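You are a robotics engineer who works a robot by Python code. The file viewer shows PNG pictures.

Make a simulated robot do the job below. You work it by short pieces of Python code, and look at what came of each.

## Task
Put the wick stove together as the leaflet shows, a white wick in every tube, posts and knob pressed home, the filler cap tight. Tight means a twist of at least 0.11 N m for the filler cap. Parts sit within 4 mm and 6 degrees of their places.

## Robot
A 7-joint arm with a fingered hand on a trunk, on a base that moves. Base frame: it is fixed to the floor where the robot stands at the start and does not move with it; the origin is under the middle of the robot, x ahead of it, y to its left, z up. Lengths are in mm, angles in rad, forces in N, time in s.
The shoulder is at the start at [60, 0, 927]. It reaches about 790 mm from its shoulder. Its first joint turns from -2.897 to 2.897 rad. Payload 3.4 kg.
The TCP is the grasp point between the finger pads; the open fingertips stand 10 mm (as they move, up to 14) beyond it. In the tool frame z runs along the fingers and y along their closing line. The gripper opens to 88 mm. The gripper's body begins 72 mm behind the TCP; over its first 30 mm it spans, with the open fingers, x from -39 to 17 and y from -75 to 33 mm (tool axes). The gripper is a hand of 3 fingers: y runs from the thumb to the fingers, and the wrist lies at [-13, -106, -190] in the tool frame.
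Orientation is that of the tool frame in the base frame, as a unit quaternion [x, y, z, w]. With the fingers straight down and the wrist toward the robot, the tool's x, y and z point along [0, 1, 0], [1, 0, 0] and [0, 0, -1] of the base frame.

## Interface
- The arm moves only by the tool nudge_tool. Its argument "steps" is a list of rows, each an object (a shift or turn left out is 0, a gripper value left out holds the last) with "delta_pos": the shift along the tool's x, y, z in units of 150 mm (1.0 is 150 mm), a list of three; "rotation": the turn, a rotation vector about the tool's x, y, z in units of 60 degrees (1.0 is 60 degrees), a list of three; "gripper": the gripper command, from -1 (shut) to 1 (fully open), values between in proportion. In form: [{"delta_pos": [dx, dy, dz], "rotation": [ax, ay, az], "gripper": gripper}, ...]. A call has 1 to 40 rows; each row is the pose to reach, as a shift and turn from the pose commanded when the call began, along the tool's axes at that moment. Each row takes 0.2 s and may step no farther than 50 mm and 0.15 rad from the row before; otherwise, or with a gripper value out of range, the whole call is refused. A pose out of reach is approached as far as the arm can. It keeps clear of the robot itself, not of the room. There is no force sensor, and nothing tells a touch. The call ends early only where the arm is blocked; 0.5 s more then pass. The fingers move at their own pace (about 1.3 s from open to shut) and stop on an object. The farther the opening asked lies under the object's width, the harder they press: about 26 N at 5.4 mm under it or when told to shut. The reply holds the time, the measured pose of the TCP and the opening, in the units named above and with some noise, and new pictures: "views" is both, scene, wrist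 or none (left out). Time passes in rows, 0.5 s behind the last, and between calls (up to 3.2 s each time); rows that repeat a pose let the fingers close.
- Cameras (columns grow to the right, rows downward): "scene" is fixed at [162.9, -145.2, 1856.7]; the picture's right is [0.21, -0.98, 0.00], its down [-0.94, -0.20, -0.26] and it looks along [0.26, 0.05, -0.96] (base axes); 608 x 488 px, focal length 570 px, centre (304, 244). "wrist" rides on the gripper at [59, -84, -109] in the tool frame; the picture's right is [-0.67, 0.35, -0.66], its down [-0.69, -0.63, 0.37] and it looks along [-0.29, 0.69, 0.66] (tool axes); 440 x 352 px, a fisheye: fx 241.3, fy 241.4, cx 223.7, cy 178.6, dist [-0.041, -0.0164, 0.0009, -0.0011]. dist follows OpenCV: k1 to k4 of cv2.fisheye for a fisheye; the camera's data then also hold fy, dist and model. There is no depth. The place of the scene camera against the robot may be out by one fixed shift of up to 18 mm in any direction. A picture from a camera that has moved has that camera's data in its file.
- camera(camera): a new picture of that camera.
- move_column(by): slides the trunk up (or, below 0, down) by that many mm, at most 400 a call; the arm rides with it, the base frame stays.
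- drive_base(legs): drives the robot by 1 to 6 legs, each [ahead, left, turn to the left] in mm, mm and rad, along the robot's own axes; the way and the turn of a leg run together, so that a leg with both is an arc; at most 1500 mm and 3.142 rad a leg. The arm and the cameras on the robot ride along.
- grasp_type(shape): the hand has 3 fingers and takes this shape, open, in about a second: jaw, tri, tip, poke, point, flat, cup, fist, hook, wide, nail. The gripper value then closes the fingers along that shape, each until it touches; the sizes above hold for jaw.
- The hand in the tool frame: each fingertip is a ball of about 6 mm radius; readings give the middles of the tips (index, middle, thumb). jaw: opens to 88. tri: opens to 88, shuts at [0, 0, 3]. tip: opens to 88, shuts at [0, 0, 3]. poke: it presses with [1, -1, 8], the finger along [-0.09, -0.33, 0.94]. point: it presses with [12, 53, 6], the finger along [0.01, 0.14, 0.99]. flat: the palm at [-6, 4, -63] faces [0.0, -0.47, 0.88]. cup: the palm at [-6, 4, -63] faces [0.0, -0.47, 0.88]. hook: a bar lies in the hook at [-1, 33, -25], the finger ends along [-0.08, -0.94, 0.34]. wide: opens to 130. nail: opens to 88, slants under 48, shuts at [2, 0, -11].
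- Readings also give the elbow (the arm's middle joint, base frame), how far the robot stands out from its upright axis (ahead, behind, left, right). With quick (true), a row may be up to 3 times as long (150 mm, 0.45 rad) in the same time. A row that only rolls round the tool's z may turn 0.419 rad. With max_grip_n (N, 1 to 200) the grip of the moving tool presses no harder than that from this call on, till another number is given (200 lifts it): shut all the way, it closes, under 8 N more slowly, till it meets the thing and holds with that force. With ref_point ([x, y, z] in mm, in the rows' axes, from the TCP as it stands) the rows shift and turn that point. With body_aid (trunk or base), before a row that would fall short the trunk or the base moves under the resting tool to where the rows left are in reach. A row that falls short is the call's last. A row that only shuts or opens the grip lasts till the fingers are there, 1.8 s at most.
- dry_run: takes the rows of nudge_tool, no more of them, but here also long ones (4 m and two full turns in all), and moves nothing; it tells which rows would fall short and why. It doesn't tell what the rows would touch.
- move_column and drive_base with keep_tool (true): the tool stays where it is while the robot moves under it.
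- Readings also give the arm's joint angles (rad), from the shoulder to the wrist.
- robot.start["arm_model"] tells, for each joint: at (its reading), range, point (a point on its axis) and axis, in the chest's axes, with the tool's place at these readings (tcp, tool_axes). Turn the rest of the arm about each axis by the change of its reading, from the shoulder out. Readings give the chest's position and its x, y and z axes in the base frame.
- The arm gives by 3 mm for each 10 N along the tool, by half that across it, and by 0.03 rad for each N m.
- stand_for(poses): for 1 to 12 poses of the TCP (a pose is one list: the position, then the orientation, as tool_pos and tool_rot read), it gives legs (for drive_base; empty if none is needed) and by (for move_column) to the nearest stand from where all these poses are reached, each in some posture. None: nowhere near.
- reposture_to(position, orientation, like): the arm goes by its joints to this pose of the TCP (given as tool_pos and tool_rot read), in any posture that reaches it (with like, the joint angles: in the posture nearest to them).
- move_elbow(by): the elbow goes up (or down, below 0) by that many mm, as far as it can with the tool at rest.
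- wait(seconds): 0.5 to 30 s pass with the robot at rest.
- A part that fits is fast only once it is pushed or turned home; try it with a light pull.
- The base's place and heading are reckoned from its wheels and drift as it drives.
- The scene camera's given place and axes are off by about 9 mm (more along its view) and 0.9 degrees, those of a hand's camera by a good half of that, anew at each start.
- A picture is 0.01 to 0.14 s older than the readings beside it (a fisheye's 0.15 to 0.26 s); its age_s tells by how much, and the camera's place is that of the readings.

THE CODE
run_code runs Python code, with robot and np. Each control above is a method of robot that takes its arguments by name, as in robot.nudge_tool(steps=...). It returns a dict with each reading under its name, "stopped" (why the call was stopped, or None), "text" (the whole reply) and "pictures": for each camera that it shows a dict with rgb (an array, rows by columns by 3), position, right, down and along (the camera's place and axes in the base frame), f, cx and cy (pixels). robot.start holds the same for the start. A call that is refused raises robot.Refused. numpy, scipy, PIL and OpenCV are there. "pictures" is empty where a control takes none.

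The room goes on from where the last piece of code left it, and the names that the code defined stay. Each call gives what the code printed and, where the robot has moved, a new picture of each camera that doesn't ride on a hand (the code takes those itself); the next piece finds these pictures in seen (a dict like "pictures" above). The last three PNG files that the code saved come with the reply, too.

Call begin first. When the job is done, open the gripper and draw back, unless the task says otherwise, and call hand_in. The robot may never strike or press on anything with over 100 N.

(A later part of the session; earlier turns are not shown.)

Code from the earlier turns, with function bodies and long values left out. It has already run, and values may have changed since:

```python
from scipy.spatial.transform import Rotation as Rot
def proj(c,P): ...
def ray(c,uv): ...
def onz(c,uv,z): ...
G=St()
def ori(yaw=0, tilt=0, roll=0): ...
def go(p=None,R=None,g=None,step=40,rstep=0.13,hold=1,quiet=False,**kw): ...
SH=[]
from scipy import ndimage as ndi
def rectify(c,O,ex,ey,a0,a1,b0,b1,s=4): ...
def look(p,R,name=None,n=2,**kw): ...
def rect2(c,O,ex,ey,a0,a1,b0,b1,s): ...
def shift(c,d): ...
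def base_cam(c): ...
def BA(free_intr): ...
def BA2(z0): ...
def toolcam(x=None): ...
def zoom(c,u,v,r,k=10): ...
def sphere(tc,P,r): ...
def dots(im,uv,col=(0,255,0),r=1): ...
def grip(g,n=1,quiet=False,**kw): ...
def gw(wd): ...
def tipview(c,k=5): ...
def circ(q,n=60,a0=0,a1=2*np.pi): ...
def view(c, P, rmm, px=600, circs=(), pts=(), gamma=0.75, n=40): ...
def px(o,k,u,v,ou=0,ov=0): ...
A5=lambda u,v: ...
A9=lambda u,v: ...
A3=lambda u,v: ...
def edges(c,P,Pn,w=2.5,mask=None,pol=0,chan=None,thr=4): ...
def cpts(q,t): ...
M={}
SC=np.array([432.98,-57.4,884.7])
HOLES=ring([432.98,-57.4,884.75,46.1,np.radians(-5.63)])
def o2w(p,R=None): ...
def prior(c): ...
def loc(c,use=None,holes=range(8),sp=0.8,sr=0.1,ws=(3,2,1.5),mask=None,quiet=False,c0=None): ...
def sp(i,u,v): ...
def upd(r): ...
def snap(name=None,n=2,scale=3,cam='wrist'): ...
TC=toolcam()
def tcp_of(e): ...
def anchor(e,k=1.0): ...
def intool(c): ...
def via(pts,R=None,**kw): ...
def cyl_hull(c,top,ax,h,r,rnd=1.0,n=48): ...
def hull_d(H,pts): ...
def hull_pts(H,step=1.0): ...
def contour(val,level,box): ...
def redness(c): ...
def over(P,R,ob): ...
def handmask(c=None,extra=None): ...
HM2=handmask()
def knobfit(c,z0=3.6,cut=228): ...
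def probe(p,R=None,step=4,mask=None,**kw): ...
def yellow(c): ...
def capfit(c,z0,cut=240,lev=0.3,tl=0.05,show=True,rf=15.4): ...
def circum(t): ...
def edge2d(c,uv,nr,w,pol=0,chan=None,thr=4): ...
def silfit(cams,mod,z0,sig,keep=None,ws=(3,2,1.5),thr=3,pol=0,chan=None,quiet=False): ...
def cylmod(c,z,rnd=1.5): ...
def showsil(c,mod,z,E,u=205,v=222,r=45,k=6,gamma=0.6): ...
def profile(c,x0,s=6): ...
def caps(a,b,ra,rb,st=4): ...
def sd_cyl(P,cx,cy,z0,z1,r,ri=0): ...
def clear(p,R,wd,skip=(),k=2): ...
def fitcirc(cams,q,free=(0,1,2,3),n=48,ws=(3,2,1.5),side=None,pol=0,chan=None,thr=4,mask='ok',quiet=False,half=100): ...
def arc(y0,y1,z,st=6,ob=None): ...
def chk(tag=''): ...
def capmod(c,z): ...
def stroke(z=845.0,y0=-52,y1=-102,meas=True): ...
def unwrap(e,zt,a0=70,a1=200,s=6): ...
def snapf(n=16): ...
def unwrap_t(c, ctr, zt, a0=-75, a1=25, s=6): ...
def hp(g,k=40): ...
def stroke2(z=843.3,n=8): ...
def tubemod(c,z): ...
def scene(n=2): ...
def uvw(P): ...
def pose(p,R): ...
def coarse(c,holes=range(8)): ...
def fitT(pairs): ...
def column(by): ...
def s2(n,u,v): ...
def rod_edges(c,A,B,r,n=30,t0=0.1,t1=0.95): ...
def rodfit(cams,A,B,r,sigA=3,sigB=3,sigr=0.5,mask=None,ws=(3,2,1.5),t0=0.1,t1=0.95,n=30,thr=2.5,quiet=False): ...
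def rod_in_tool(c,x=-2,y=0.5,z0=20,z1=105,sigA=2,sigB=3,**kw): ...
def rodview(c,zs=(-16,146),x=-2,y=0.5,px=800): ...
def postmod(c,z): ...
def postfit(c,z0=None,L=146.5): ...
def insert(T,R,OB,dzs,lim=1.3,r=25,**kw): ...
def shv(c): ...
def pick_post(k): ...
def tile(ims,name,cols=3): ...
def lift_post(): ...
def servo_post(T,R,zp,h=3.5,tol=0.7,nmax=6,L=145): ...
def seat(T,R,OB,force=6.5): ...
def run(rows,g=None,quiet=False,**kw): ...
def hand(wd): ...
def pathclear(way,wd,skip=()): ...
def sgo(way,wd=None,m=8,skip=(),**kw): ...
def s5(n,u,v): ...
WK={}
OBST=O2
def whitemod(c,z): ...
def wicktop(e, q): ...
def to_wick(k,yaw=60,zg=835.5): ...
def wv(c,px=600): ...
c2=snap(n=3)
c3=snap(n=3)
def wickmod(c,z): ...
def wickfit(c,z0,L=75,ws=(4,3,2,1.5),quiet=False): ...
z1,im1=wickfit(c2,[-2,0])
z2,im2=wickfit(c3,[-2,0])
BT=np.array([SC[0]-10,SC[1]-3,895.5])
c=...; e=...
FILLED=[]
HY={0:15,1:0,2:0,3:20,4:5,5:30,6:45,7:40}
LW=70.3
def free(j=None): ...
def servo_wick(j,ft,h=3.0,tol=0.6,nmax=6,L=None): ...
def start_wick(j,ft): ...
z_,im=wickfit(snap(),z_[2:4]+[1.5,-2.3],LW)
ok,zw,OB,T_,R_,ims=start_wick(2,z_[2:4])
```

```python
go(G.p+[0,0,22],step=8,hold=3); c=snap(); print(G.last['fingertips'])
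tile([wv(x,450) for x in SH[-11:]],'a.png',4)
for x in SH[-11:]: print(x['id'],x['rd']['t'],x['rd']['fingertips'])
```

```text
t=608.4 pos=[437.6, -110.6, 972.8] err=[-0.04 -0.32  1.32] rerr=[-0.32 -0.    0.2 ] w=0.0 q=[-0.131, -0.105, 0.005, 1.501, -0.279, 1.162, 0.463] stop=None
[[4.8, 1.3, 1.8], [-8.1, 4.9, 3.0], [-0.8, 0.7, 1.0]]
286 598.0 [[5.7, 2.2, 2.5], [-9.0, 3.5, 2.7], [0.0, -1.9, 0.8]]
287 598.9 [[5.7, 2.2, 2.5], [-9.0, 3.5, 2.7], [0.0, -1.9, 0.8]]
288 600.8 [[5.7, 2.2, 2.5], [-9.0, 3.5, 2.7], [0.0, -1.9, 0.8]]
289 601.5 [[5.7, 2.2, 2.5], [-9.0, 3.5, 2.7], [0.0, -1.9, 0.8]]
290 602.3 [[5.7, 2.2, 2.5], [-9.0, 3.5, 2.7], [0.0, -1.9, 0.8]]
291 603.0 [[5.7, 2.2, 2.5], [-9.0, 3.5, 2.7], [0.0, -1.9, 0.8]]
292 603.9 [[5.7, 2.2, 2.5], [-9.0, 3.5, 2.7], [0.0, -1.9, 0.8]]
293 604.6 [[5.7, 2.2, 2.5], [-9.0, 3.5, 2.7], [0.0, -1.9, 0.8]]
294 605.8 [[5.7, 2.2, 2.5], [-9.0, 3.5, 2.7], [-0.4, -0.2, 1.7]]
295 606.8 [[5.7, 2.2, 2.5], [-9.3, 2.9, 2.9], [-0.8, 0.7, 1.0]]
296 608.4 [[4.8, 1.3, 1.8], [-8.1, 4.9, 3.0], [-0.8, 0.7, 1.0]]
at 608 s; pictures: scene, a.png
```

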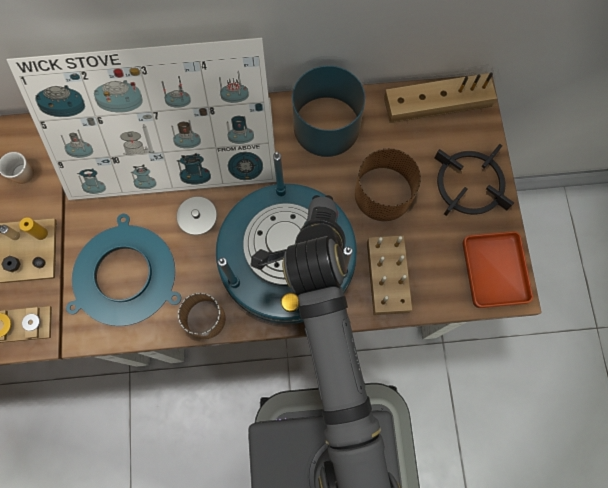

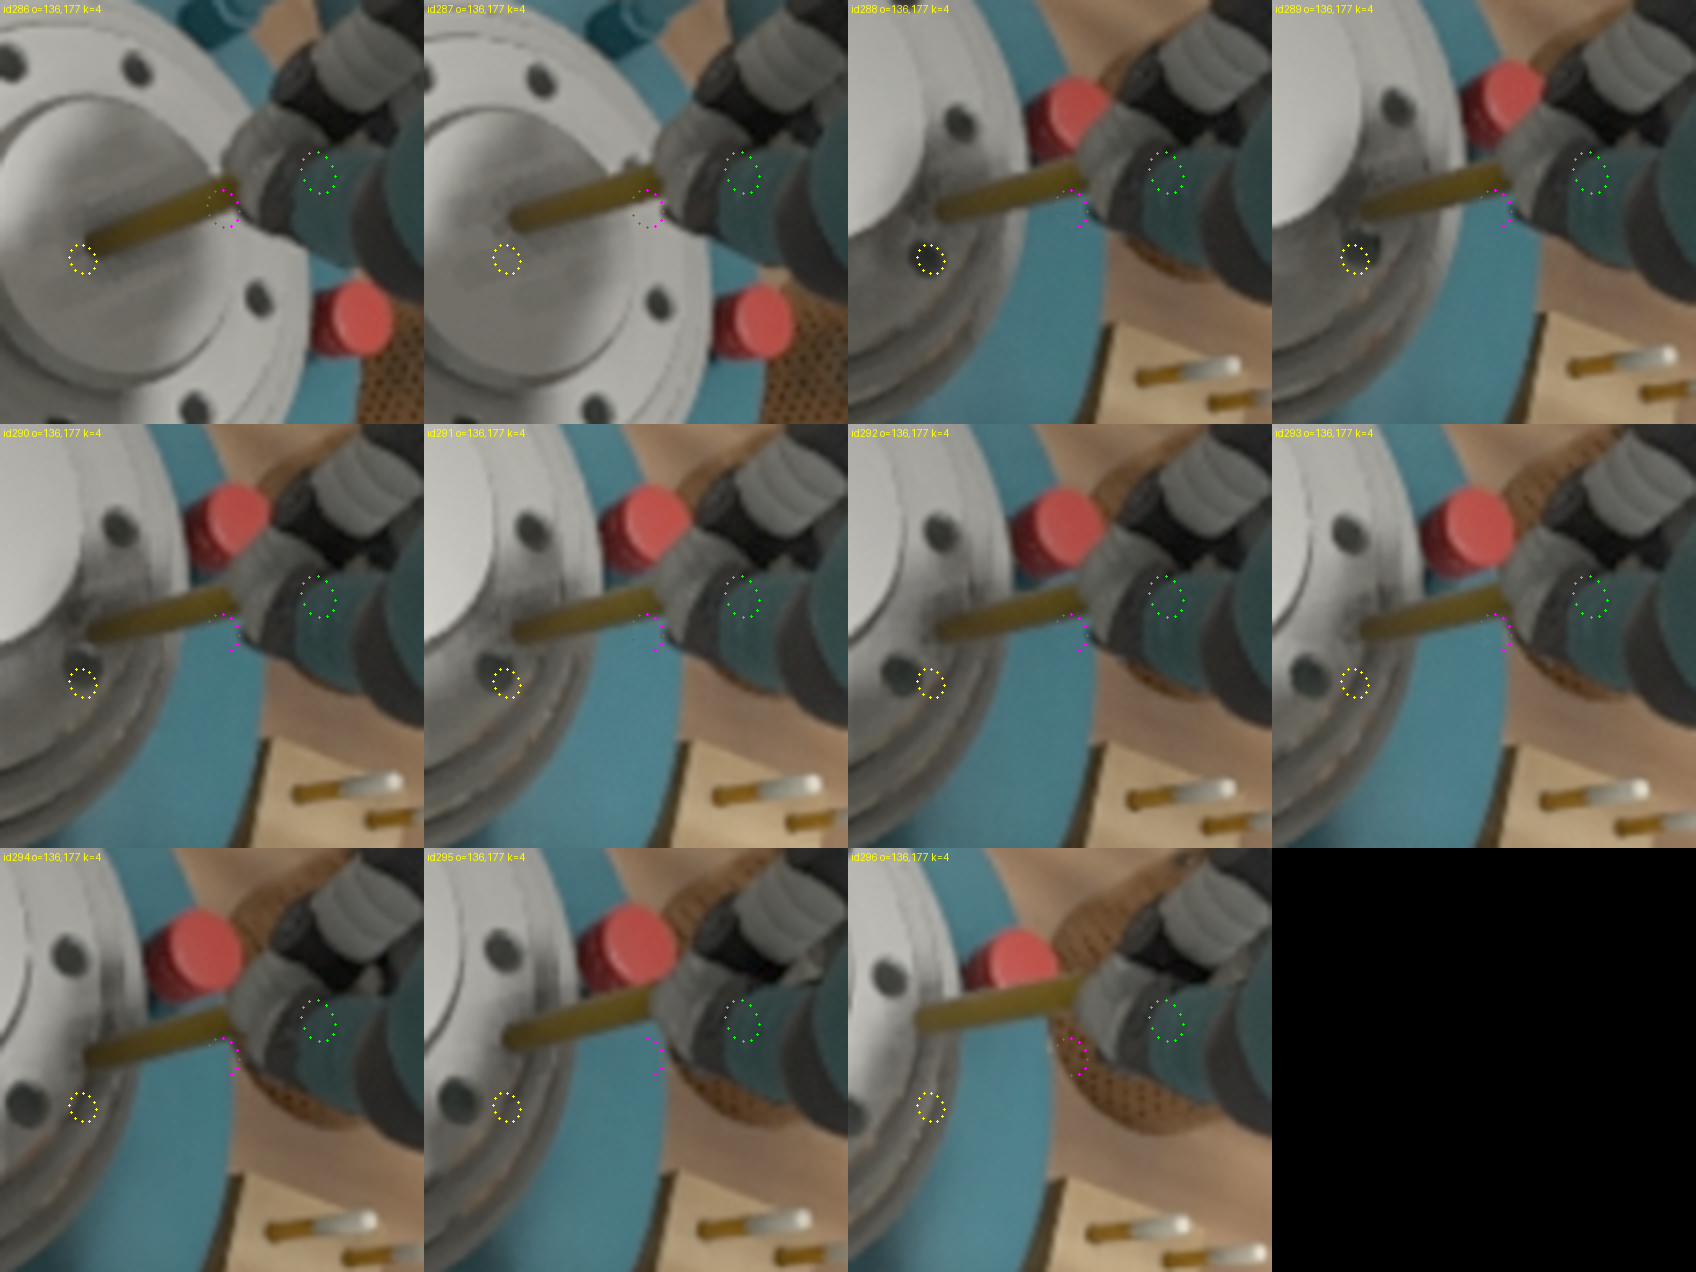

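```python
def brass(c):
    x=ndi.gaussian_filter(c['rgb'].astype(float),(0.5,0.5,0)); return (x[...,1]-x[...,2])/(x[...,1]+x[...,2]+15),(x[...,0]-x[...,1])/(x[...,0]+x[...,1]+15)
def wickline(c,lev=0.17):
    # centre line of the brass part in the picture, followed from the fingers to the foot
    y,r_=brass(c); m=(y>lev)&(r_<0.24); box=np.zeros_like(m); box[195:275,125:190]=True; m&=box
    m=ndi.binary_opening(m,np.ones((3,3))); lab,n=ndi.label(m); best=None
    for i in range(1,n+1):
        v,u=np.nonzero(lab==i)
        if len(u)<60 or u.max()<180: continue
        if best is None or u.max()-u.min()>best[0].max()-best[0].min(): best=(u,v)
    u,v=best; P=np.c_[u,v].astype(float); Q=P[u<u.min()+24]; m0=Q.mean(0); d=np.linalg.svd(Q-m0,full_matrices=False)[2][0]; d*=-np.sign(d[0])
    s=(Q-m0)@d; return m0+d*(s.max()-2.8),d
def wickpose(c,top0,Lg,quiet=False,sigtop=(1,1.5)):
    # top0: grip point in tool (z=2), Lg: length from there to the foot
    uv,d=wickline(c); r=ray(TC,uv)[0]; o=TC['position']-top0; b=o@r; t=-b+np.sqrt(b*b-o@o+Lg**2); ft=TC['position']+t*r
    def md(c,z):
        top=np.array([z[0],z[1],2.]); dz=np.sqrt(Lg**2-(z[2]-z[0])**2-(z[3]-z[1])**2); f=np.array([z[2],z[3],2+dz]); return cyl_hull(c,top,(f-top)/Lg,Lg,3.3,0.8)
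    z,E=silfit([intool(c)],md,np.r_[top0[:2],ft[:2]],[*sigtop,1.5,1.5],keep=lambda uv:uv[:,0]<187,ws=(2,1.5,1.2),pol=-1,chan=[0.3,0.7,-1.4],thr=1.5,quiet=True)
    top=np.array([z[0],z[1],2.]); f=np.array([z[2],z[3],2+np.sqrt(Lg**2-(z[2]-z[0])**2-(z[3]-z[1])**2)])
    if not quiet: print('wick top',top,'foot',f,'coarse',ft,'n',len(E[0]))
    return top,f,showsil(intool(c),md,z,E[0],178,228,36,6,0.75)
ims=[]
for x,t0 in ((SH[296],[-0.5,9,2]),(SH[293],[-1.5,7,2]),(SH[289],[-1.5,7,2]),(SH[285],[-1.7,4,2])):
    top,f,im=wickpose(x,np.array(t0,float),68.3); ims.append(im); print(np.degrees(np.arccos((f-top)[2]/68.3)))
tile(ims,'a.png',4)
```

```text
wick top [-0.38  9.97  2.  ] foot [11.67 13.11 69.16] coarse [10.91 13.43 69.19] n 50
10.50052863548437
wick top [-2.29  6.17  2.  ] foot [ 2.95 10.62 69.95] coarse [ 2.09 11.28 70.07] n 43
5.780112149366761
wick top [-1.73  6.94  2.  ] foot [ 1.6  10.08 70.15] coarse [ 1.7  10.98 70.11] n 42
3.844835807856708
wick top [-2.24  3.83  2.  ] foot [-1.1   1.72 70.26] coarse [-1.7   2.46 70.28] n 48
2.0097332675741555
at 608 s; pictures: a.png
```

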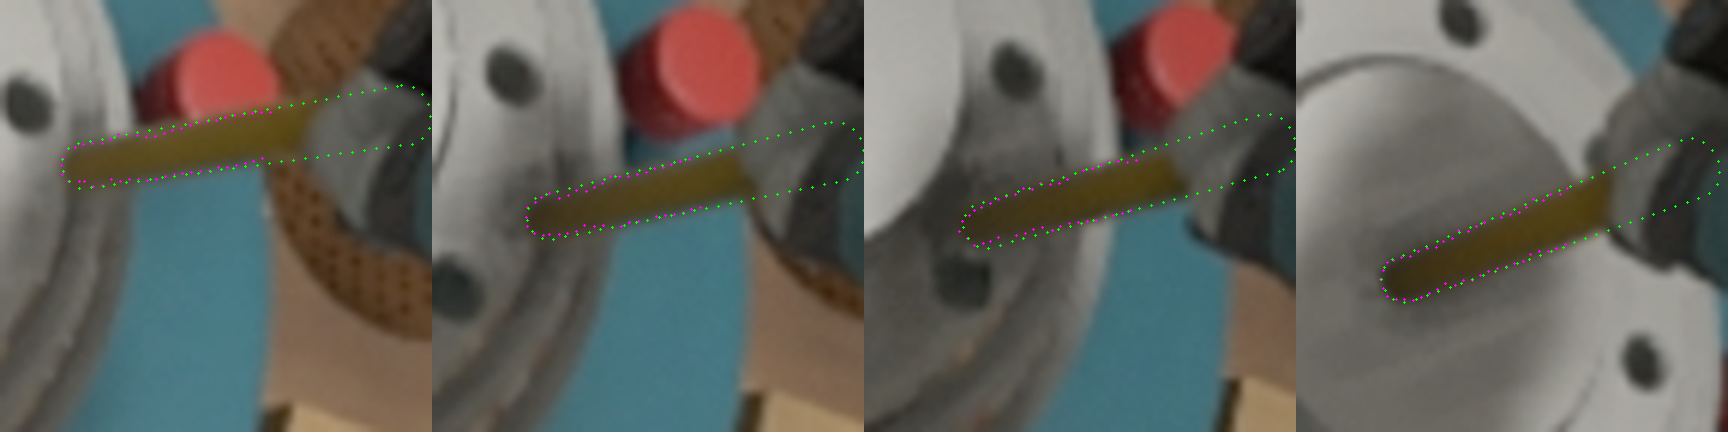

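```python
def upright(R0,top,f):
    a=R0.apply(f-top); a/=np.linalg.norm(a); v=np.cross(a,[0,0,-1.]); s=np.linalg.norm(v)
    return Rot.from_rotvec(v/max(s,1e-9)*np.arcsin(s))*R0
LG=68.3
def servo_wick(j,top,f,h=3.5,tol=0.7,nmax=6,wd=3):
    T=np.r_[HOLES[j][:2],885.3]; R=upright(ori(HY[j]),top,f); conv=False
    sgo([(over(T+[0,0,20],R,f),R)],wd=wd,m=4,quiet=True,step=25,rstep=0.08,hold=0)
    for i in range(nmax):
        go(over(T+[0,0,h if i else 10],R,f),R,step=8,hold=2,quiet=True); c=snap(n=1); e=loc(c,mask=HM2,quiet=True,holes=free(j)); G.p,G.R=tcp_of(e)
        top,f,im=wickpose(c,top,LG,quiet=True); err=G.p+G.R.apply(f)-T; print('top',top[:2],'foot',f,'err',err)
        if i and np.hypot(*err[:2])<tol: conv=True; break
        if i==0 and np.degrees((upright(R,top,f)*R.inv()).magnitude())>2.5: R=upright(ori(HY[j]),top,f)
    return conv,top,f,T,R,[im,view(e,T,16,430,[[*T,4]],n=16)]
top,f,im=wickpose(SH[296],np.array([-0.5,9.5,2]),LG)
conv,top,f,T_,R_,ims=servo_wick(2,top,f); print(conv)
if conv:
    for dz in (-2.5,-6):
        c,e=probe(over(T_+[0,0,dz],R_,f),R_,step=4,holes=free(2)); lag=tcp_of(e)[0][2]-G.p[2]; ims.append(view(e,T_,16,430,[[*T_,4]],n=16))
        if lag>1.2: break
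tile(ims,'a.png',4)
```

```text
wick top [-0.53 10.11  2.  ] foot [11.67 13.12 69.13] coarse [10.9  13.45 69.23] n 49
top [-0.13 10.93] foot [12.08 13.13 69.16] err [ 0.27  0.1  10.5 ]
top [-0.03 11.05] foot [11.82 13.27 69.23] err [-0.52 -0.36  3.84]
True
cmd [ 418.3  -102.49  953.54] vis-cmd [ 0.23 -0.1  -0.7 ] read-cmd [ 1.27 -0.28 -0.82] rot [0.1  0.08 0.11] w 0.0
cmd [ 418.3  -102.49  950.04] vis-cmd [ 0.83 -0.25 -0.57] read-cmd [ 1.07 -0.49  0.18] rot [0.04 0.04 0.09] w 0.0
at 614 s; pictures: scene, a.png
```

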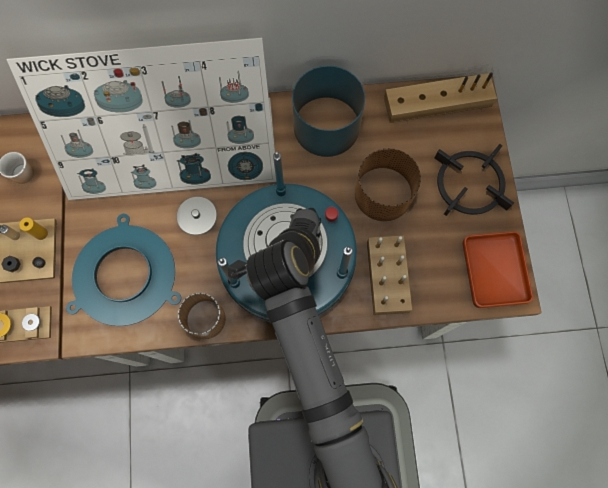

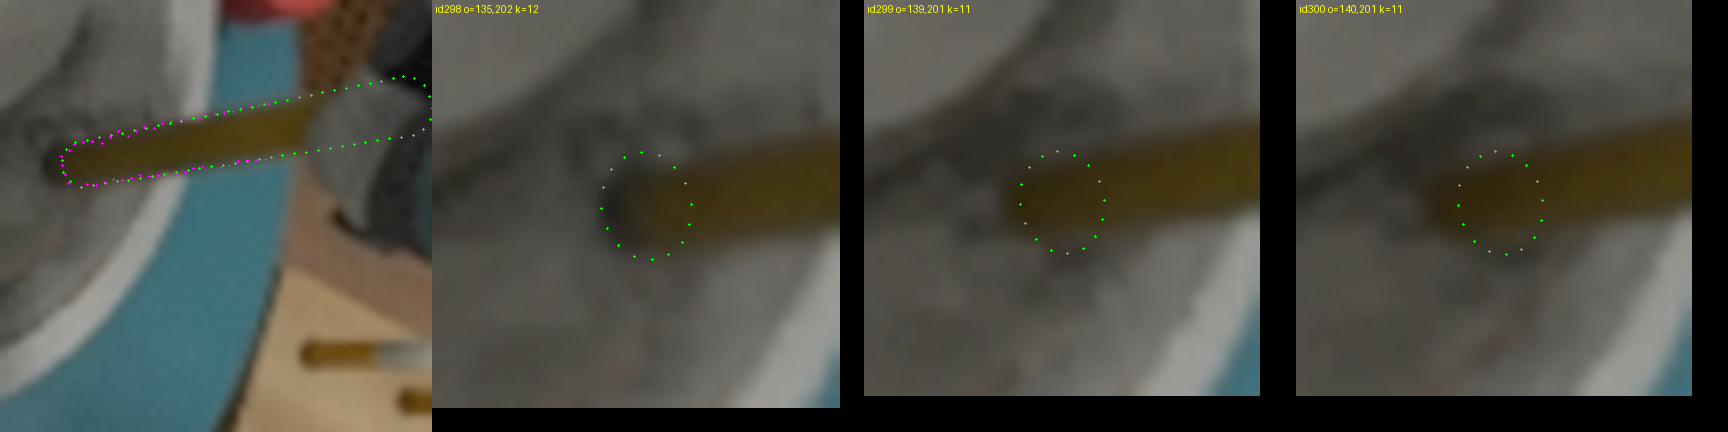

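```python
def side_dir(e,T):
    v=T-e['position']; s=np.cross(v,[0,0,1.]); return s/np.linalg.norm(s)
p0=G.p.copy(); sdir=side_dir(e,T_); ims=[view(e,T_,22,600,[[*T_,4],[*T_,5.5]],n=16,gamma=0.55)]; print(wickline(c)[0],proj(e,T_))
for sg in (2.5,-2.5):
    c,e=probe(p0+sg*sdir,R_,holes=free(2)); print(wickline(c)[0],proj(e,T_)); ims.append(view(e,T_,22,600,[[*T_,4],[*T_,5.5]],n=16,gamma=0.55))
go(p0,quiet=True); tile(ims,'a.png')
```

```text
[154.53 219.39] [[158.17 219.  ]]
cmd [ 416.68 -104.39  950.04] vis-cmd [ 0.39 -0.2  -0.59] read-cmd [ 0.72 -0.51 -0.62] rot [0.07 0.05 0.06] w 0.0
[154.69 216.02] [[158.04 215.8 ]]
cmd [ 419.93 -100.59  950.04] vis-cmd [ 0.64 -0.31 -0.91] read-cmd [-0.07 -0.38 -1.02] rot [0.05 0.08 0.03] w 0.0
[155.59 221.79] [[158.98 221.63]]
at 617 s; pictures: scene, a.png
```

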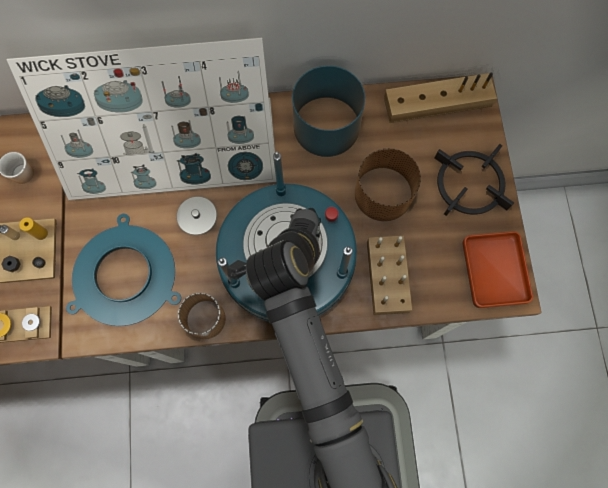

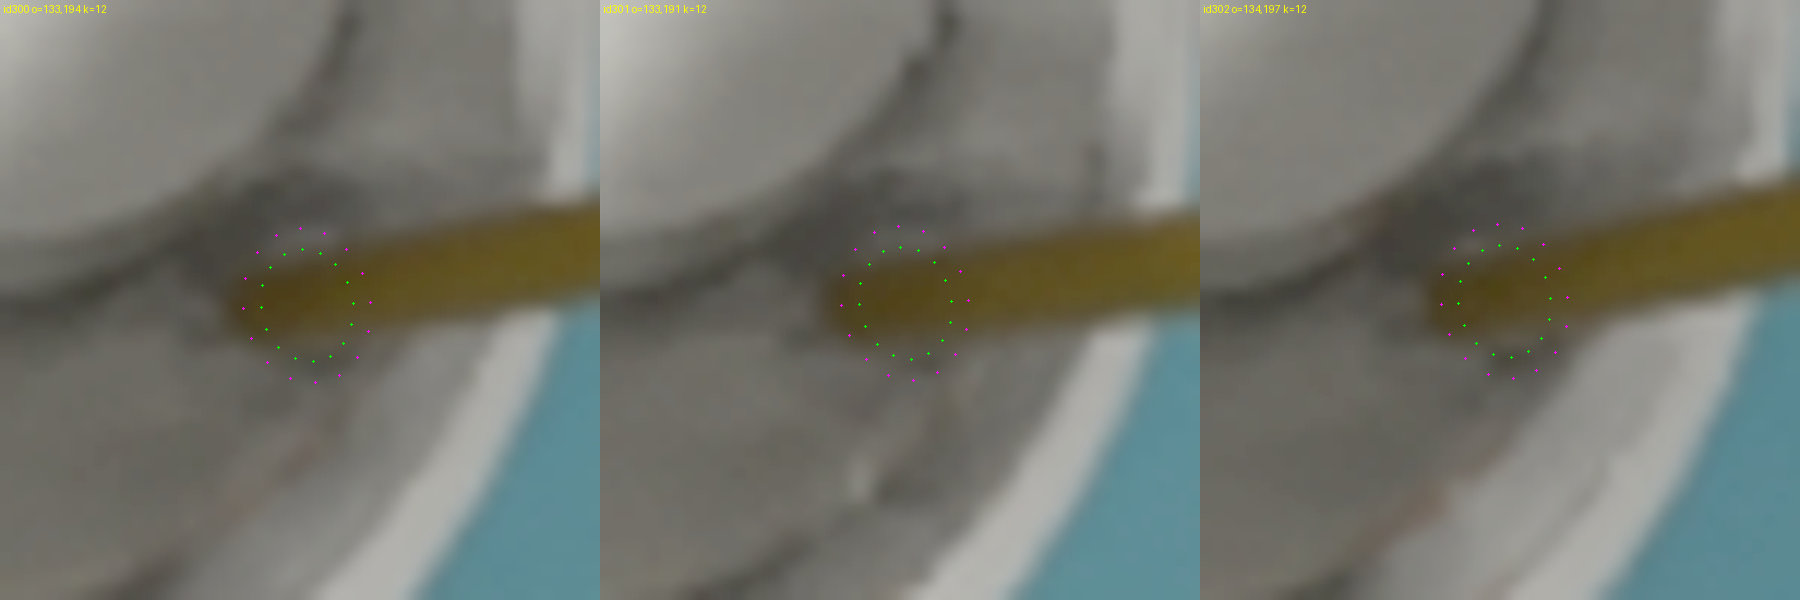

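```python
c=snap(); e=loc(c,mask=HM2,holes=free(2)); uv=wickline(c)[0]; Pf=onz(e,uv,885.6); a,Ra=tcp_of(e); ft=Ra.inv().apply(Pf-a); print('foot world',Pf-T_,'tool',ft,'len',np.linalg.norm(ft-top))
im0=view(e,T_,70,800,[M['boss'],M['s1'],M['s2'],M['s3'],[*T_,4]],n=90,gamma=0.6)
LG=float(np.linalg.norm(ft-top)); go(G.p+[0,0,8],step=4,hold=3)
c=snap(); top,f,im=wickpose(c,top,LG); print(G.last['fingertips']); tile([im0,im],'a.png')
```

```text
loc 303 [ 1.1   0.49 -0.74] [-0.02  0.04 -0.03] n 165 6 med 0.11
foot world [-2.72  2.65  0.3 ] tool [12.2   9.04 62.07] len 61.33242912570215
t=617.9 pos=[418.1, -100.6, 956.3] err=[ 0.27 -0.79 -1.62] rerr=[-0.26 -0.14  0.22] w=0.0 q=[-0.182, -0.073, 0.096, 1.504, -0.461, 1.285, 0.546] stop=None
wick top [ 0.03 11.32  2.  ] foot [14.77  9.54 61.51] coarse [14.98  9.46 61.44] n 51
[[4.8, 1.3, 1.8], [-9.0, 2.5, 2.3], [-0.8, 0.7, 1.0]]
at 618 s; pictures: scene, a.png
```

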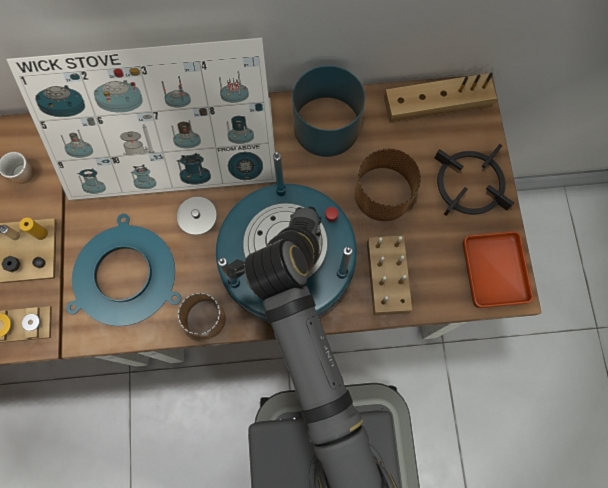

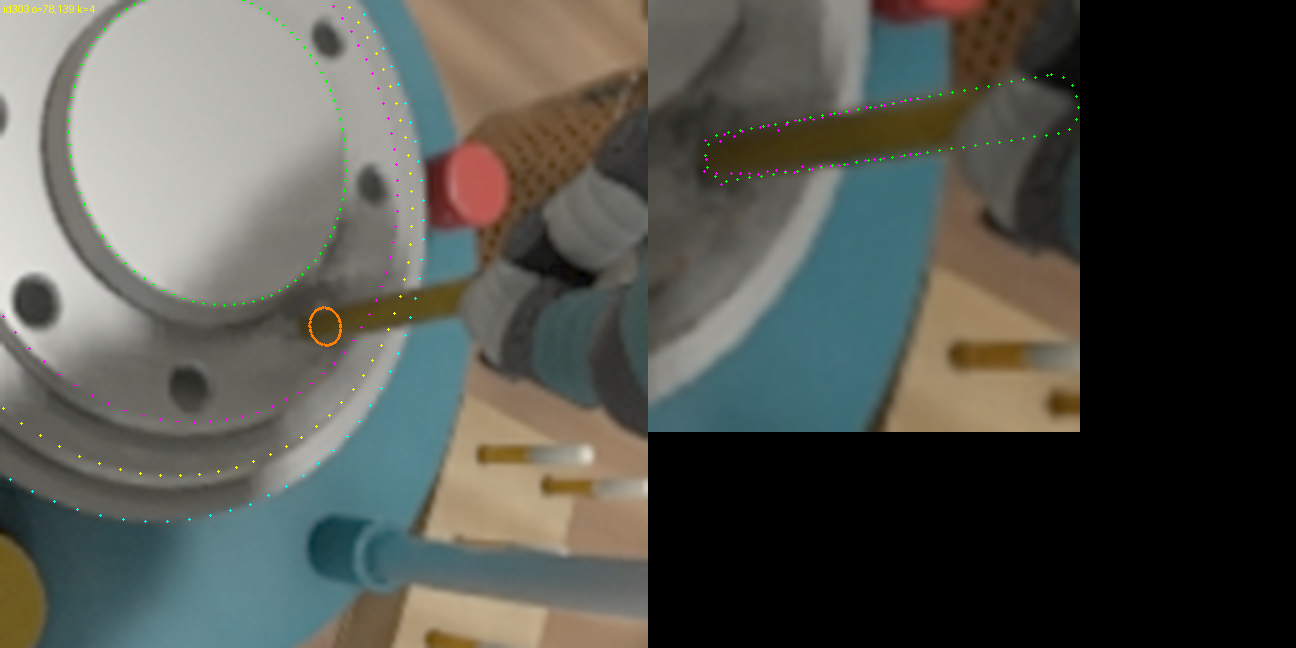

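```python
conv,top,f,T_,R_,ims=servo_wick(2,top,f,h=3.0); print(conv)
if conv:
    for dz in (-2.5,-6):
        c,e=probe(over(T_+[0,0,dz],R_,f),R_,step=4,holes=free(2)); lag=tcp_of(e)[0][2]-G.p[2]; ims.append(view(e,T_,16,430,[[*T_,4],[*T_,5.5]],n=16,gamma=0.55))
        off=onz(e,wickline(c)[0],885.3)-T_; print('visible end off',off)
        if lag>1.2 or np.hypot(*off[:2])>3: break
tile(ims,'a.png',4)
```

```text
top [-0.06 11.4 ] foot [15.14  9.08 61.37] err [-0.15 -0.49 10.34]
top [-0.08 11.66] foot [14.37  9.88 61.58] err [ 0.6  -0.47  3.38]
top [-0.15 11.7 ] foot [14.52  9.6  61.52] err [0.09 0.12 1.21]
True
cmd [ 417.04 -102.62  945.7 ] vis-cmd [-0.59 -0.23  0.18] read-cmd [-0.47  0.42 -0.08] rot [ 0.1  -0.01  0.45] w 0.0
visible end off [-0.24  0.6   0.  ]
cmd [ 417.04 -102.62  942.2 ] vis-cmd [ 0.07 -0.24 -0.13] read-cmd [ 0.94 -0.57  0.82] rot [ 0.1  -0.    0.48] w 0.0
visible end off [-0.73  0.77  0.  ]
at 623 s; pictures: scene, a.png
```

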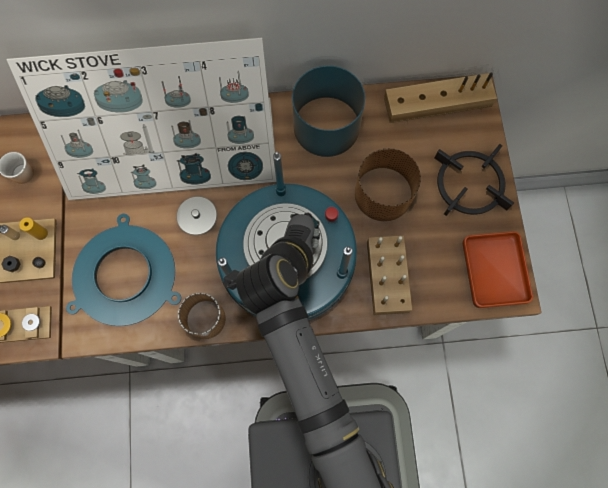

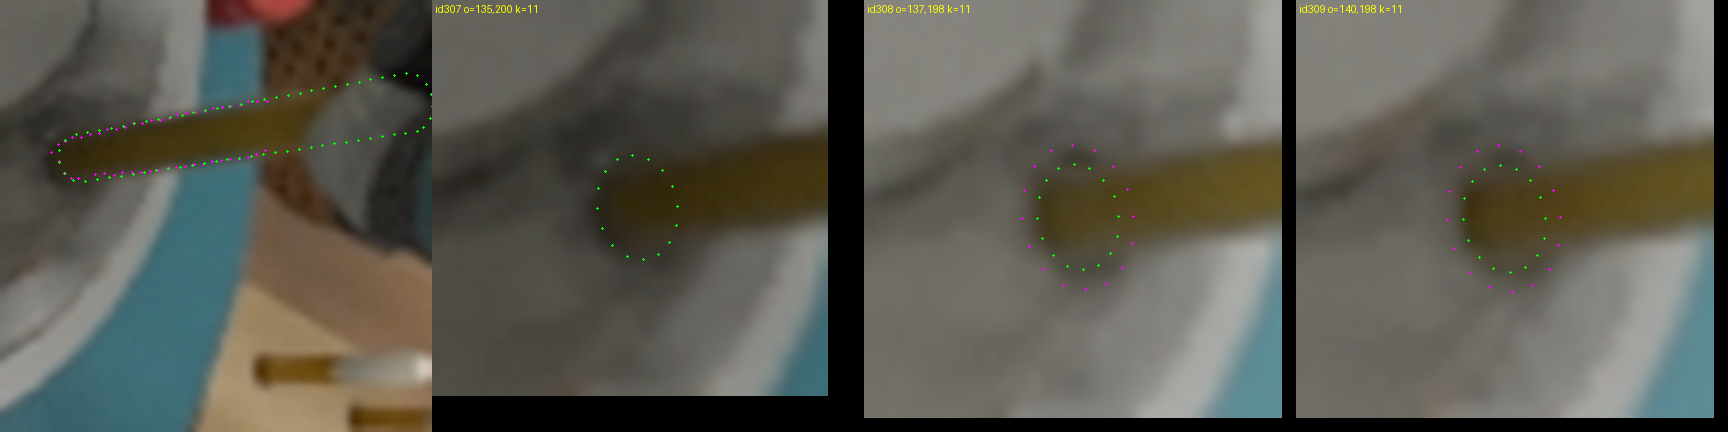

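```python
def finish_wick(j,T,R,f,zmin=909.0):
    zt=over(T,R,f)[2]; d=zt-zmin; print('depth',d,clear(over(T-[0,0,d],R,f),R,16,('s1','s2'),2))
    for dz in (-14,-24,-d):
        c,e=probe(over(T+[0,0,dz],R,f),R,step=5,holes=free(j)); lag=tcp_of(e)[0][2]-G.p[2]
        if lag>1.5: break
    ims=[wv(c,430)]
    grip(gw(15),n=3,quiet=True); c=snap(); ims.append(wv(c,430))
    go(G.p+[0,0,40],step=12,hold=3,quiet=True); c=snap(); FILLED.append(j); e=loc(c,mask=HM2,holes=free(),quiet=True); G.p,G.R=tcp_of(e)
    ims.append(view(e,T+[0,0,12],30,500,[[T[0],T[1],z,3.5] for z in (885.3,907.5)],n=12)); OBST['h%d'%j]=(T[0],T[1],885,910,3.6)
    return ims
ims=finish_wick(2,T_,R_,f,911); tile(ims,'a.png')
```

```text
depth 37.19679769347147 [(8.1, 'fing', 'boss'), (19.4, 'cam', 'postL')]
cmd [ 417.04 -102.62  934.2 ] vis-cmd [ 0.05 -0.05 -0.2 ] read-cmd [-0.47  0.52 -0.18] rot [ 0.05 -0.09  0.45] w 0.0
cmd [ 417.04 -102.62  924.2 ] vis-cmd [0.1  0.06 0.49] read-cmd [1.62 1.44 0.42] rot [ 0.06 -0.01  0.39] w 0.0
cmd [ 417.04 -102.62  911.  ] vis-cmd [-0.25  0.12  0.46] read-cmd [-0.76 -0.19  1.72] rot [0.11 0.   0.41] w 0.0
at 630 s; pictures: scene, a.png
```

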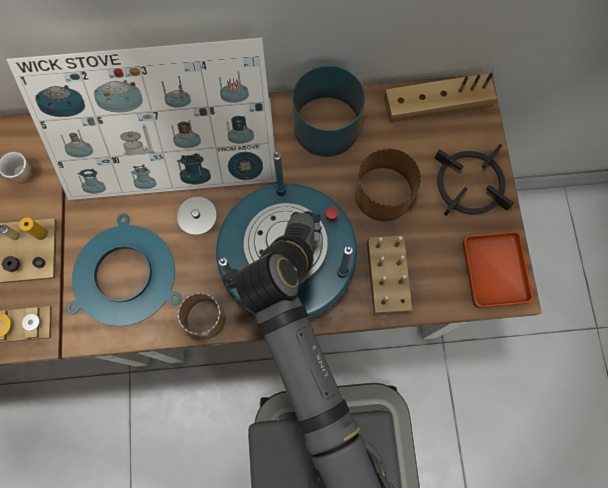

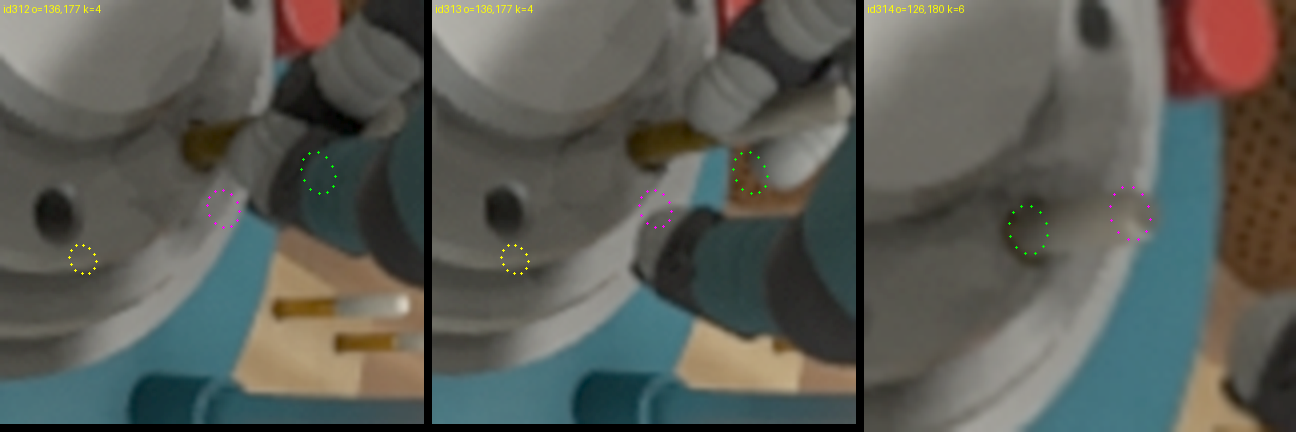

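```python
sgo([(G.p+[0,0,0],G.R),([G.p[0],G.p[1],1040],ori(20)),([430,-290,1040],ori(50)),([425,-280,940],ori(60))],quiet=True)
upd(robot.grasp_type(shape='tip')); grip(gw(22),n=3,max_grip_n=200)
GW=np.array([0.5,-0.3,0]); ims,zt=to_wick('R3'); print(G.last['fingertips'])
tile(ims,'a.png')
```

```text
w 20.3 tips [[0.1, 16.9, 4.6], [-7.7, -4.0, -39.6], [-0.2, -18.9, 2.4]] err [1.9  0.09 1.32]
anchor [ 0.36 -1.78  2.46] [ 0.13  0.03 -0.32]
wick [1.92 0.39]
sil [-1.22  1.8   0.01  0.   -7.13] n 45 med 0.35
[[0.1, 16.9, 4.6], [-7.7, -4.0, -39.6], [-0.2, -18.9, 2.4]]
at 639 s; pictures: scene, a.png
```

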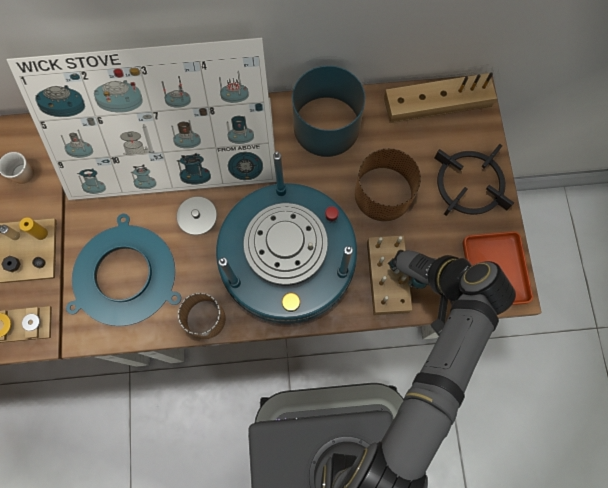

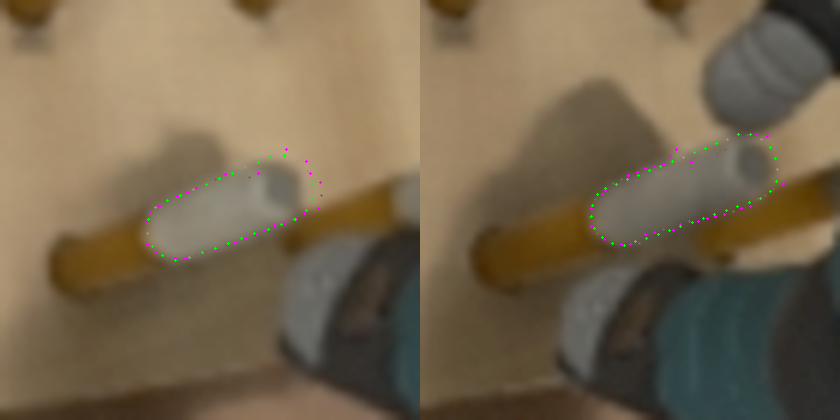

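```python
def wick_in_tool(c,ztop):
    return silfit([intool(c)],whitemod,[0,0,0,0,ztop],[3,3,.01,.01,.2],pol=-1,chan=[-0.3,0.3,1.0],ws=(4,3,2,1.5))
go(G.p+G.R.apply(np.r_[(zt[:2]-GW[:2])*0.85,0]),hold=3); c0=snap(); zt,E=wick_in_tool(c0,-7)
grip(-1,n=6,max_grip_n=4); c1=snap()
ims=[wv(c0,430),wv(c1,430)]
if G.last['fingertips'][0][1]>2 and G.last['fingertips'][2][1]<-2:
    go(G.p+[0,0,15],step=5,hold=3); ims.append(wv(snap(),430)); print(G.last['fingertips'])
    upd(robot.wait(seconds=8)); ims.append(wv(snap(),430)); print(G.last['fingertips'],G.w)
tile(ims,'a.png',4)
```

```text
t=640.0 pos=[425.9, -273.0, 833.4] err=[ 1.61  0.83 -1.98] rerr=[-0.39 -0.13  0.4 ] w=20.0 q=[0.197, 0.035, -0.45, 1.798, 0.682, 1.264, -1.6] stop=None
sil [ 0.    0.91  0.01 -0.   -7.06] n 49 med 0.42
w 0.0 tips [[0.9, 3.1, 3.2], [-8.0, -2.2, -45.7], [-0.1, -5.7, 2.2]] err [ 1.71  0.73 -2.08]
t=643.8 pos=[425.4, -271.6, 848.8] err=[ 1.1   2.23 -1.58] rerr=[-0.39 -0.13  0.4 ] w=0.0 q=[0.197, 0.026, -0.449, 1.758, 0.668, 1.299, -1.566] stop=None
[[1.1, 2.1, 3.0], [-6.6, -1.7, -46.3], [-0.8, -4.9, 2.3]]
[[1.1, 2.1, 3.0], [-7.3, -2.3, -44.9], [-0.8, -4.9, 2.3]] 0.0
at 653 s; pictures: scene, a.png
```

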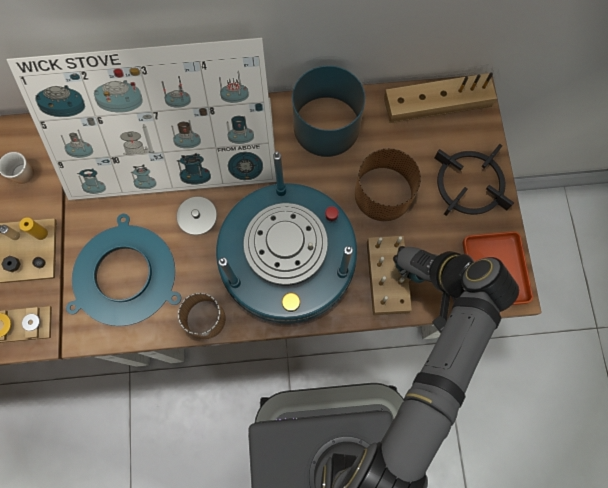

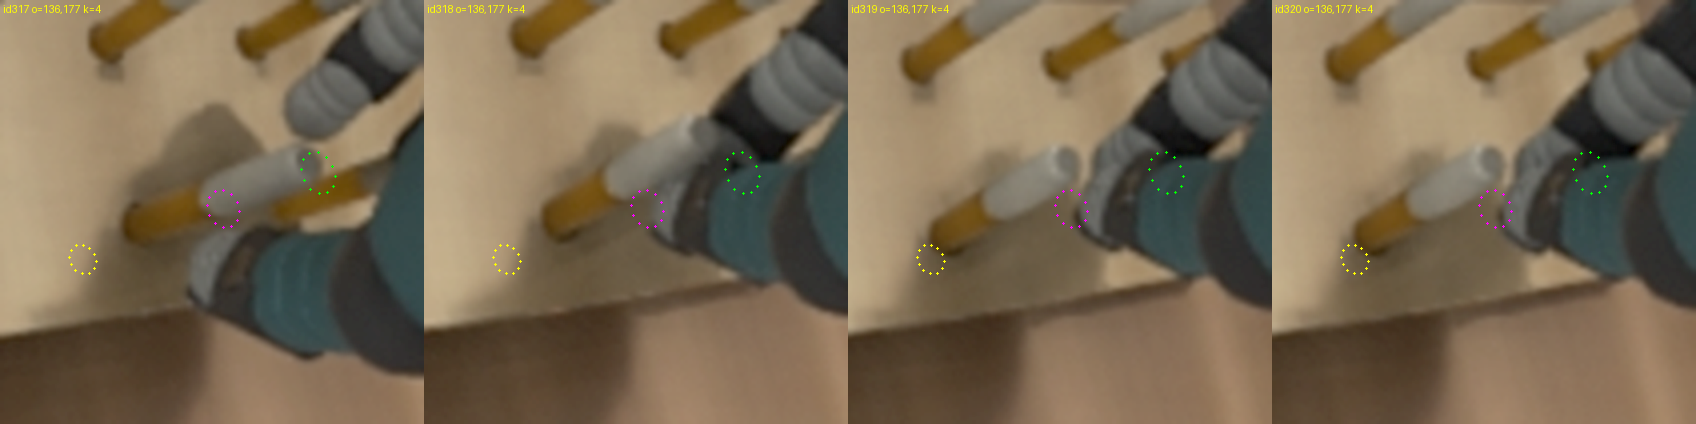

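```python
go(G.p+[0,0,70],step=15,quiet=True); grip(gw(60),n=2,quiet=True,max_grip_n=200); upd(robot.grasp_type(shape='jaw')); grip(gw(22),n=3)
def wick3d(cams,q):
    def md(c,z):
        top=np.array([z[0],z[1],842.3]); base=np.array([z[2],z[3],790.]); ax=(base-top)/np.linalg.norm(base-top); return cyl_hull(c,top,ax,25,3.5,1.0)
    z=np.r_[q[:2],q[:2]]
    z,E=silfit(cams,md,z,[4,4,1,1],pol=-1,chan=[-1.,0,1.6],ws=(6,4,3,2,1.5),thr=2)
    ims=[]
    for c,e_ in zip(cams,E):
        u,v=proj(c,[q[0],q[1],830])[0]; ims.append(showsil(c,md,z,e_,u,v,28,7,0.75))
    return z,ims
def camloc(c):
    try: return loc(c,mask=HM2,holes=[],quiet=True)
    except Exception: return prior(c)
cs=[]
for p_,R_ in [([455,-300,885],ori(20)),([440,-300,875],ori(60)),([425,-275,872],ori(60))]:
    sgo([(p_,R_)],hold=3,quiet=True); cs.append(camloc(snap()))
z,ims=wick3d(cs,WK['R3']); print(WK['R3']); tile(ims,'a.png')
```

```text
w 21.5 tips [[4.3, 16.0, 3.1], [-9.5, 15.8, 3.4], [-0.1, -15.8, 2.1]] err [ 1.3   1.63 -1.88]
sil [ 417.68 -274.38  422.43 -276.89] n 100 med 0.52
[ 421.69 -277.64  842.3 ]
at 666 s; pictures: scene, a.png
```

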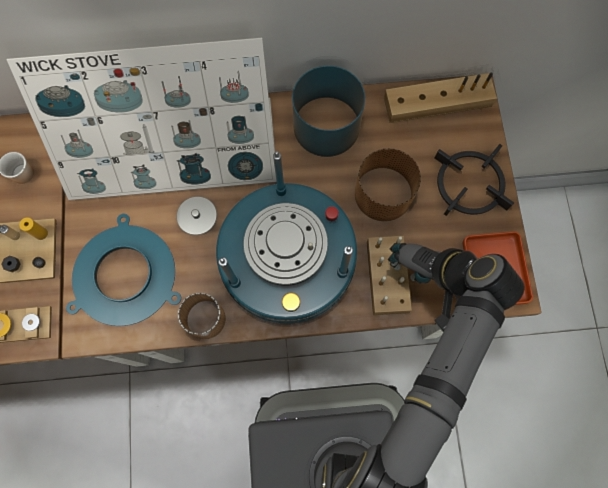

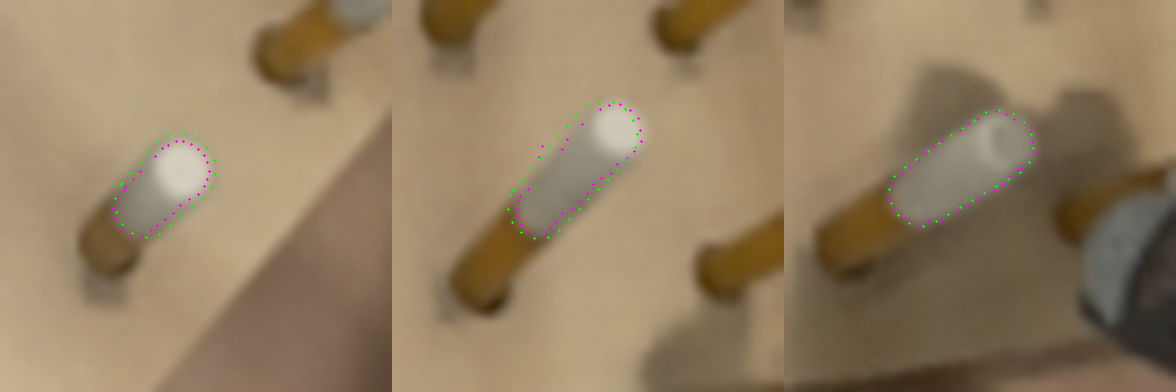

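```python
GW=np.array([-2,0.5,0]); R_=ori(60)
G.p,G.R=tcp_of(cs[-1]); topxy=z[:2]+(z[2:]-z[:2])*9.5/52.3; base=z[2:].copy()
go(over([*topxy,835.5],R_,GW),R_,step=12,hold=3); c0=snap()
zt,E=silfit([intool(c0)],whitemod,[-1,0.5,-0.1,0,-7],[3,3,.02,.02,.2],pol=-1,chan=[-1.,0,1.6],ws=(4,3,2,1.5))
grip(-1,n=8,max_grip_n=3); c1=snap()
go(G.p+np.r_[base-topxy,0],hold=3,step=2); c2=snap(); print(G.last['fingertips'])
go(G.p+[0,0,15],step=5,hold=3); c3=snap(); print(G.last['fingertips'])
tile([showsil(intool(c0),whitemod,zt,E[0],195,225,35,6,0.75),wv(c1,430),wv(c2,430),wv(c3,430)],'a.png',4)
```

```text
t=667.2 pos=[415.1, -271.1, 836.0] err=[0.59 0.47 0.62] rerr=[-0.22  0.06  0.26] w=21.8 q=[0.206, -0.007, -0.433, 1.834, 0.665, 1.258, -1.588] stop=None
sil [-1.41  0.7  -0.11  0.02 -6.97] n 40 med 0.36
w 0.0 tips [[5.0, 3.1, 3.1], [-10.1, 4.3, 4.0], [0.1, -7.2, 1.9]] err [0.59 0.47 0.62]
t=671.1 pos=[418.0, -272.2, 834.1] err=[-0.39  1.45 -1.28] rerr=[-0.22  0.06  0.26] w=0.0 q=[0.209, 0.007, -0.436, 1.82, 0.672, 1.264, -1.593] stop=None
[[5.0, 3.1, 3.1], [-10.1, 4.3, 4.0], [0.1, -7.2, 1.9]]
t=672.4 pos=[418.4, -271.0, 850.4] err=[-0.    2.65  0.02] rerr=[-0.22  0.06  0.26] w=0.0 q=[0.208, 0.0, -0.435, 1.78, 0.66, 1.299, -1.56] stop=None
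[[5.0, 3.1, 3.1], [-10.1, 4.3, 4.0], [0.1, -7.2, 1.9]]
at 672 s; pictures: scene, a.png
```

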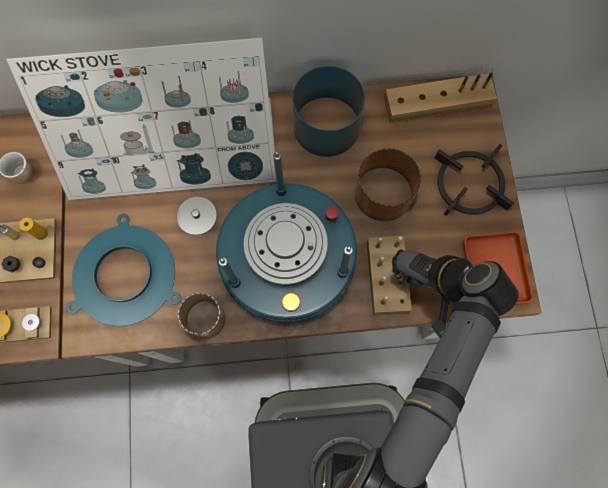

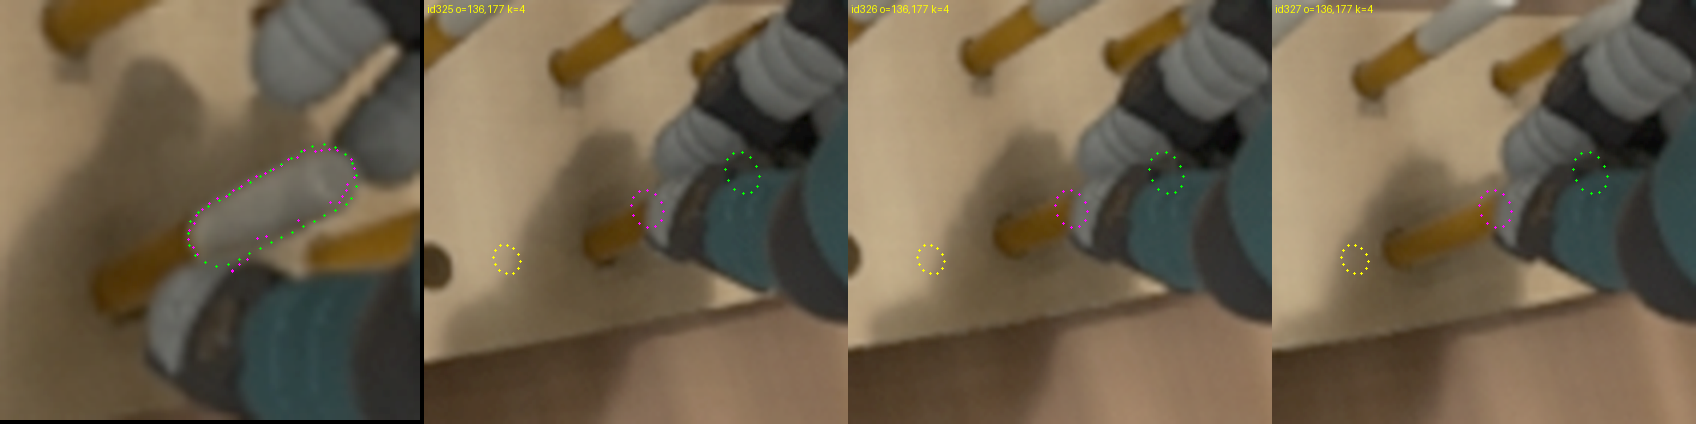

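```python
def carry_and_start(k,j):
    global LG
    OBST.pop('w'+k,None); LG=68.3+(G.zgrip-835.4)
    go(G.p+[0,0,25],step=6,hold=0,quiet=True); go(G.p+[0,0,40],step=12,hold=0,quiet=True)
    T=np.r_[HOLES[j][:2],885.3]; R=ori(HY[j]); f=np.array([-2,0,70.3])
    p1=G.p*[1,1,0]+[0,0,1090]; p2=over(T+[0,0,135],R,f)
    sgo([(p1,ori(50)),(p2,R),(over(T+[0,0,45],R,f),R)],wd=3,step=22,rstep=0.09,hold=2,quiet=True)
    c=snap(); e=loc(c,mask=HM2,quiet=True,holes=free()); G.p,G.R=tcp_of(e); ft=np.array(G.last['fingertips']); print(ft.tolist())
    top,f,im0=wickpose(c,np.array([-2,ft[2][1]+8.3,2]),LG)
    conv,top,f,T,R,ims=servo_wick(j,top,f,h=3.0); ok=False
    if conv:
        for dz in (-2.5,-6):
            c,e=probe(over(T+[0,0,dz],R,f),R,step=4,holes=free(j)); lag=tcp_of(e)[0][2]-G.p[2]
            off=onz(e,wickline(c)[0],885.3)-T; print('visible end off',off); ok=lag<1.2 and np.hypot(*off[:2])<2.0
            if not ok: break
        ims.append(view(e,T,16,430,[[*T,4],[*T,5.5]],n=16,gamma=0.55))
    return ok,top,f,T,R,[im0]+ims
G.zgrip=835.4
ok,top,f,T_,R_,ims=carry_and_start('R3',1); print(ok); tile(ims,'a.png',4)
```

```text
Traceback (most recent call last):
  File "code106", line 20, in <module>
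    ok,top,f,T_,R_,ims=carry_and_start('R3',1); print(ok); tile(ims,'a.png',4)
                       ~~~~~~~~~~~~~~~^^^^^^^^
  File "code106", line 8, in carry_and_start
    sgo([(p1,ori(50)),(p2,R),(over(T+[0,0,45],R,f),R)],wd=3,step=22,rstep=0.09,hold=2,quiet=True)
    ~~~^^^^^^^^^^^^^^^^^^^^^^^^^^^^^^^^^^^^^^^^^^^^^^^^^^^^^^^^^^^^^^^^^^^^^^^^^^^^^^^^^^^^^^^^^^
  File "code87", line 14, in sgo
    if not t.startswith('every'): raise RuntimeError(t)
                                  ^^^^^^^^^^^^^^^^^^^^^
RuntimeError: would fall short: row 2 (row 2: the arm is stretched; short by 9.0 mm and 0.035 rad; another posture of the arm reaches the last pose; with body_aid the robot looks for a place from which the rows are in reach)
at 675 s; pictures: scene
```

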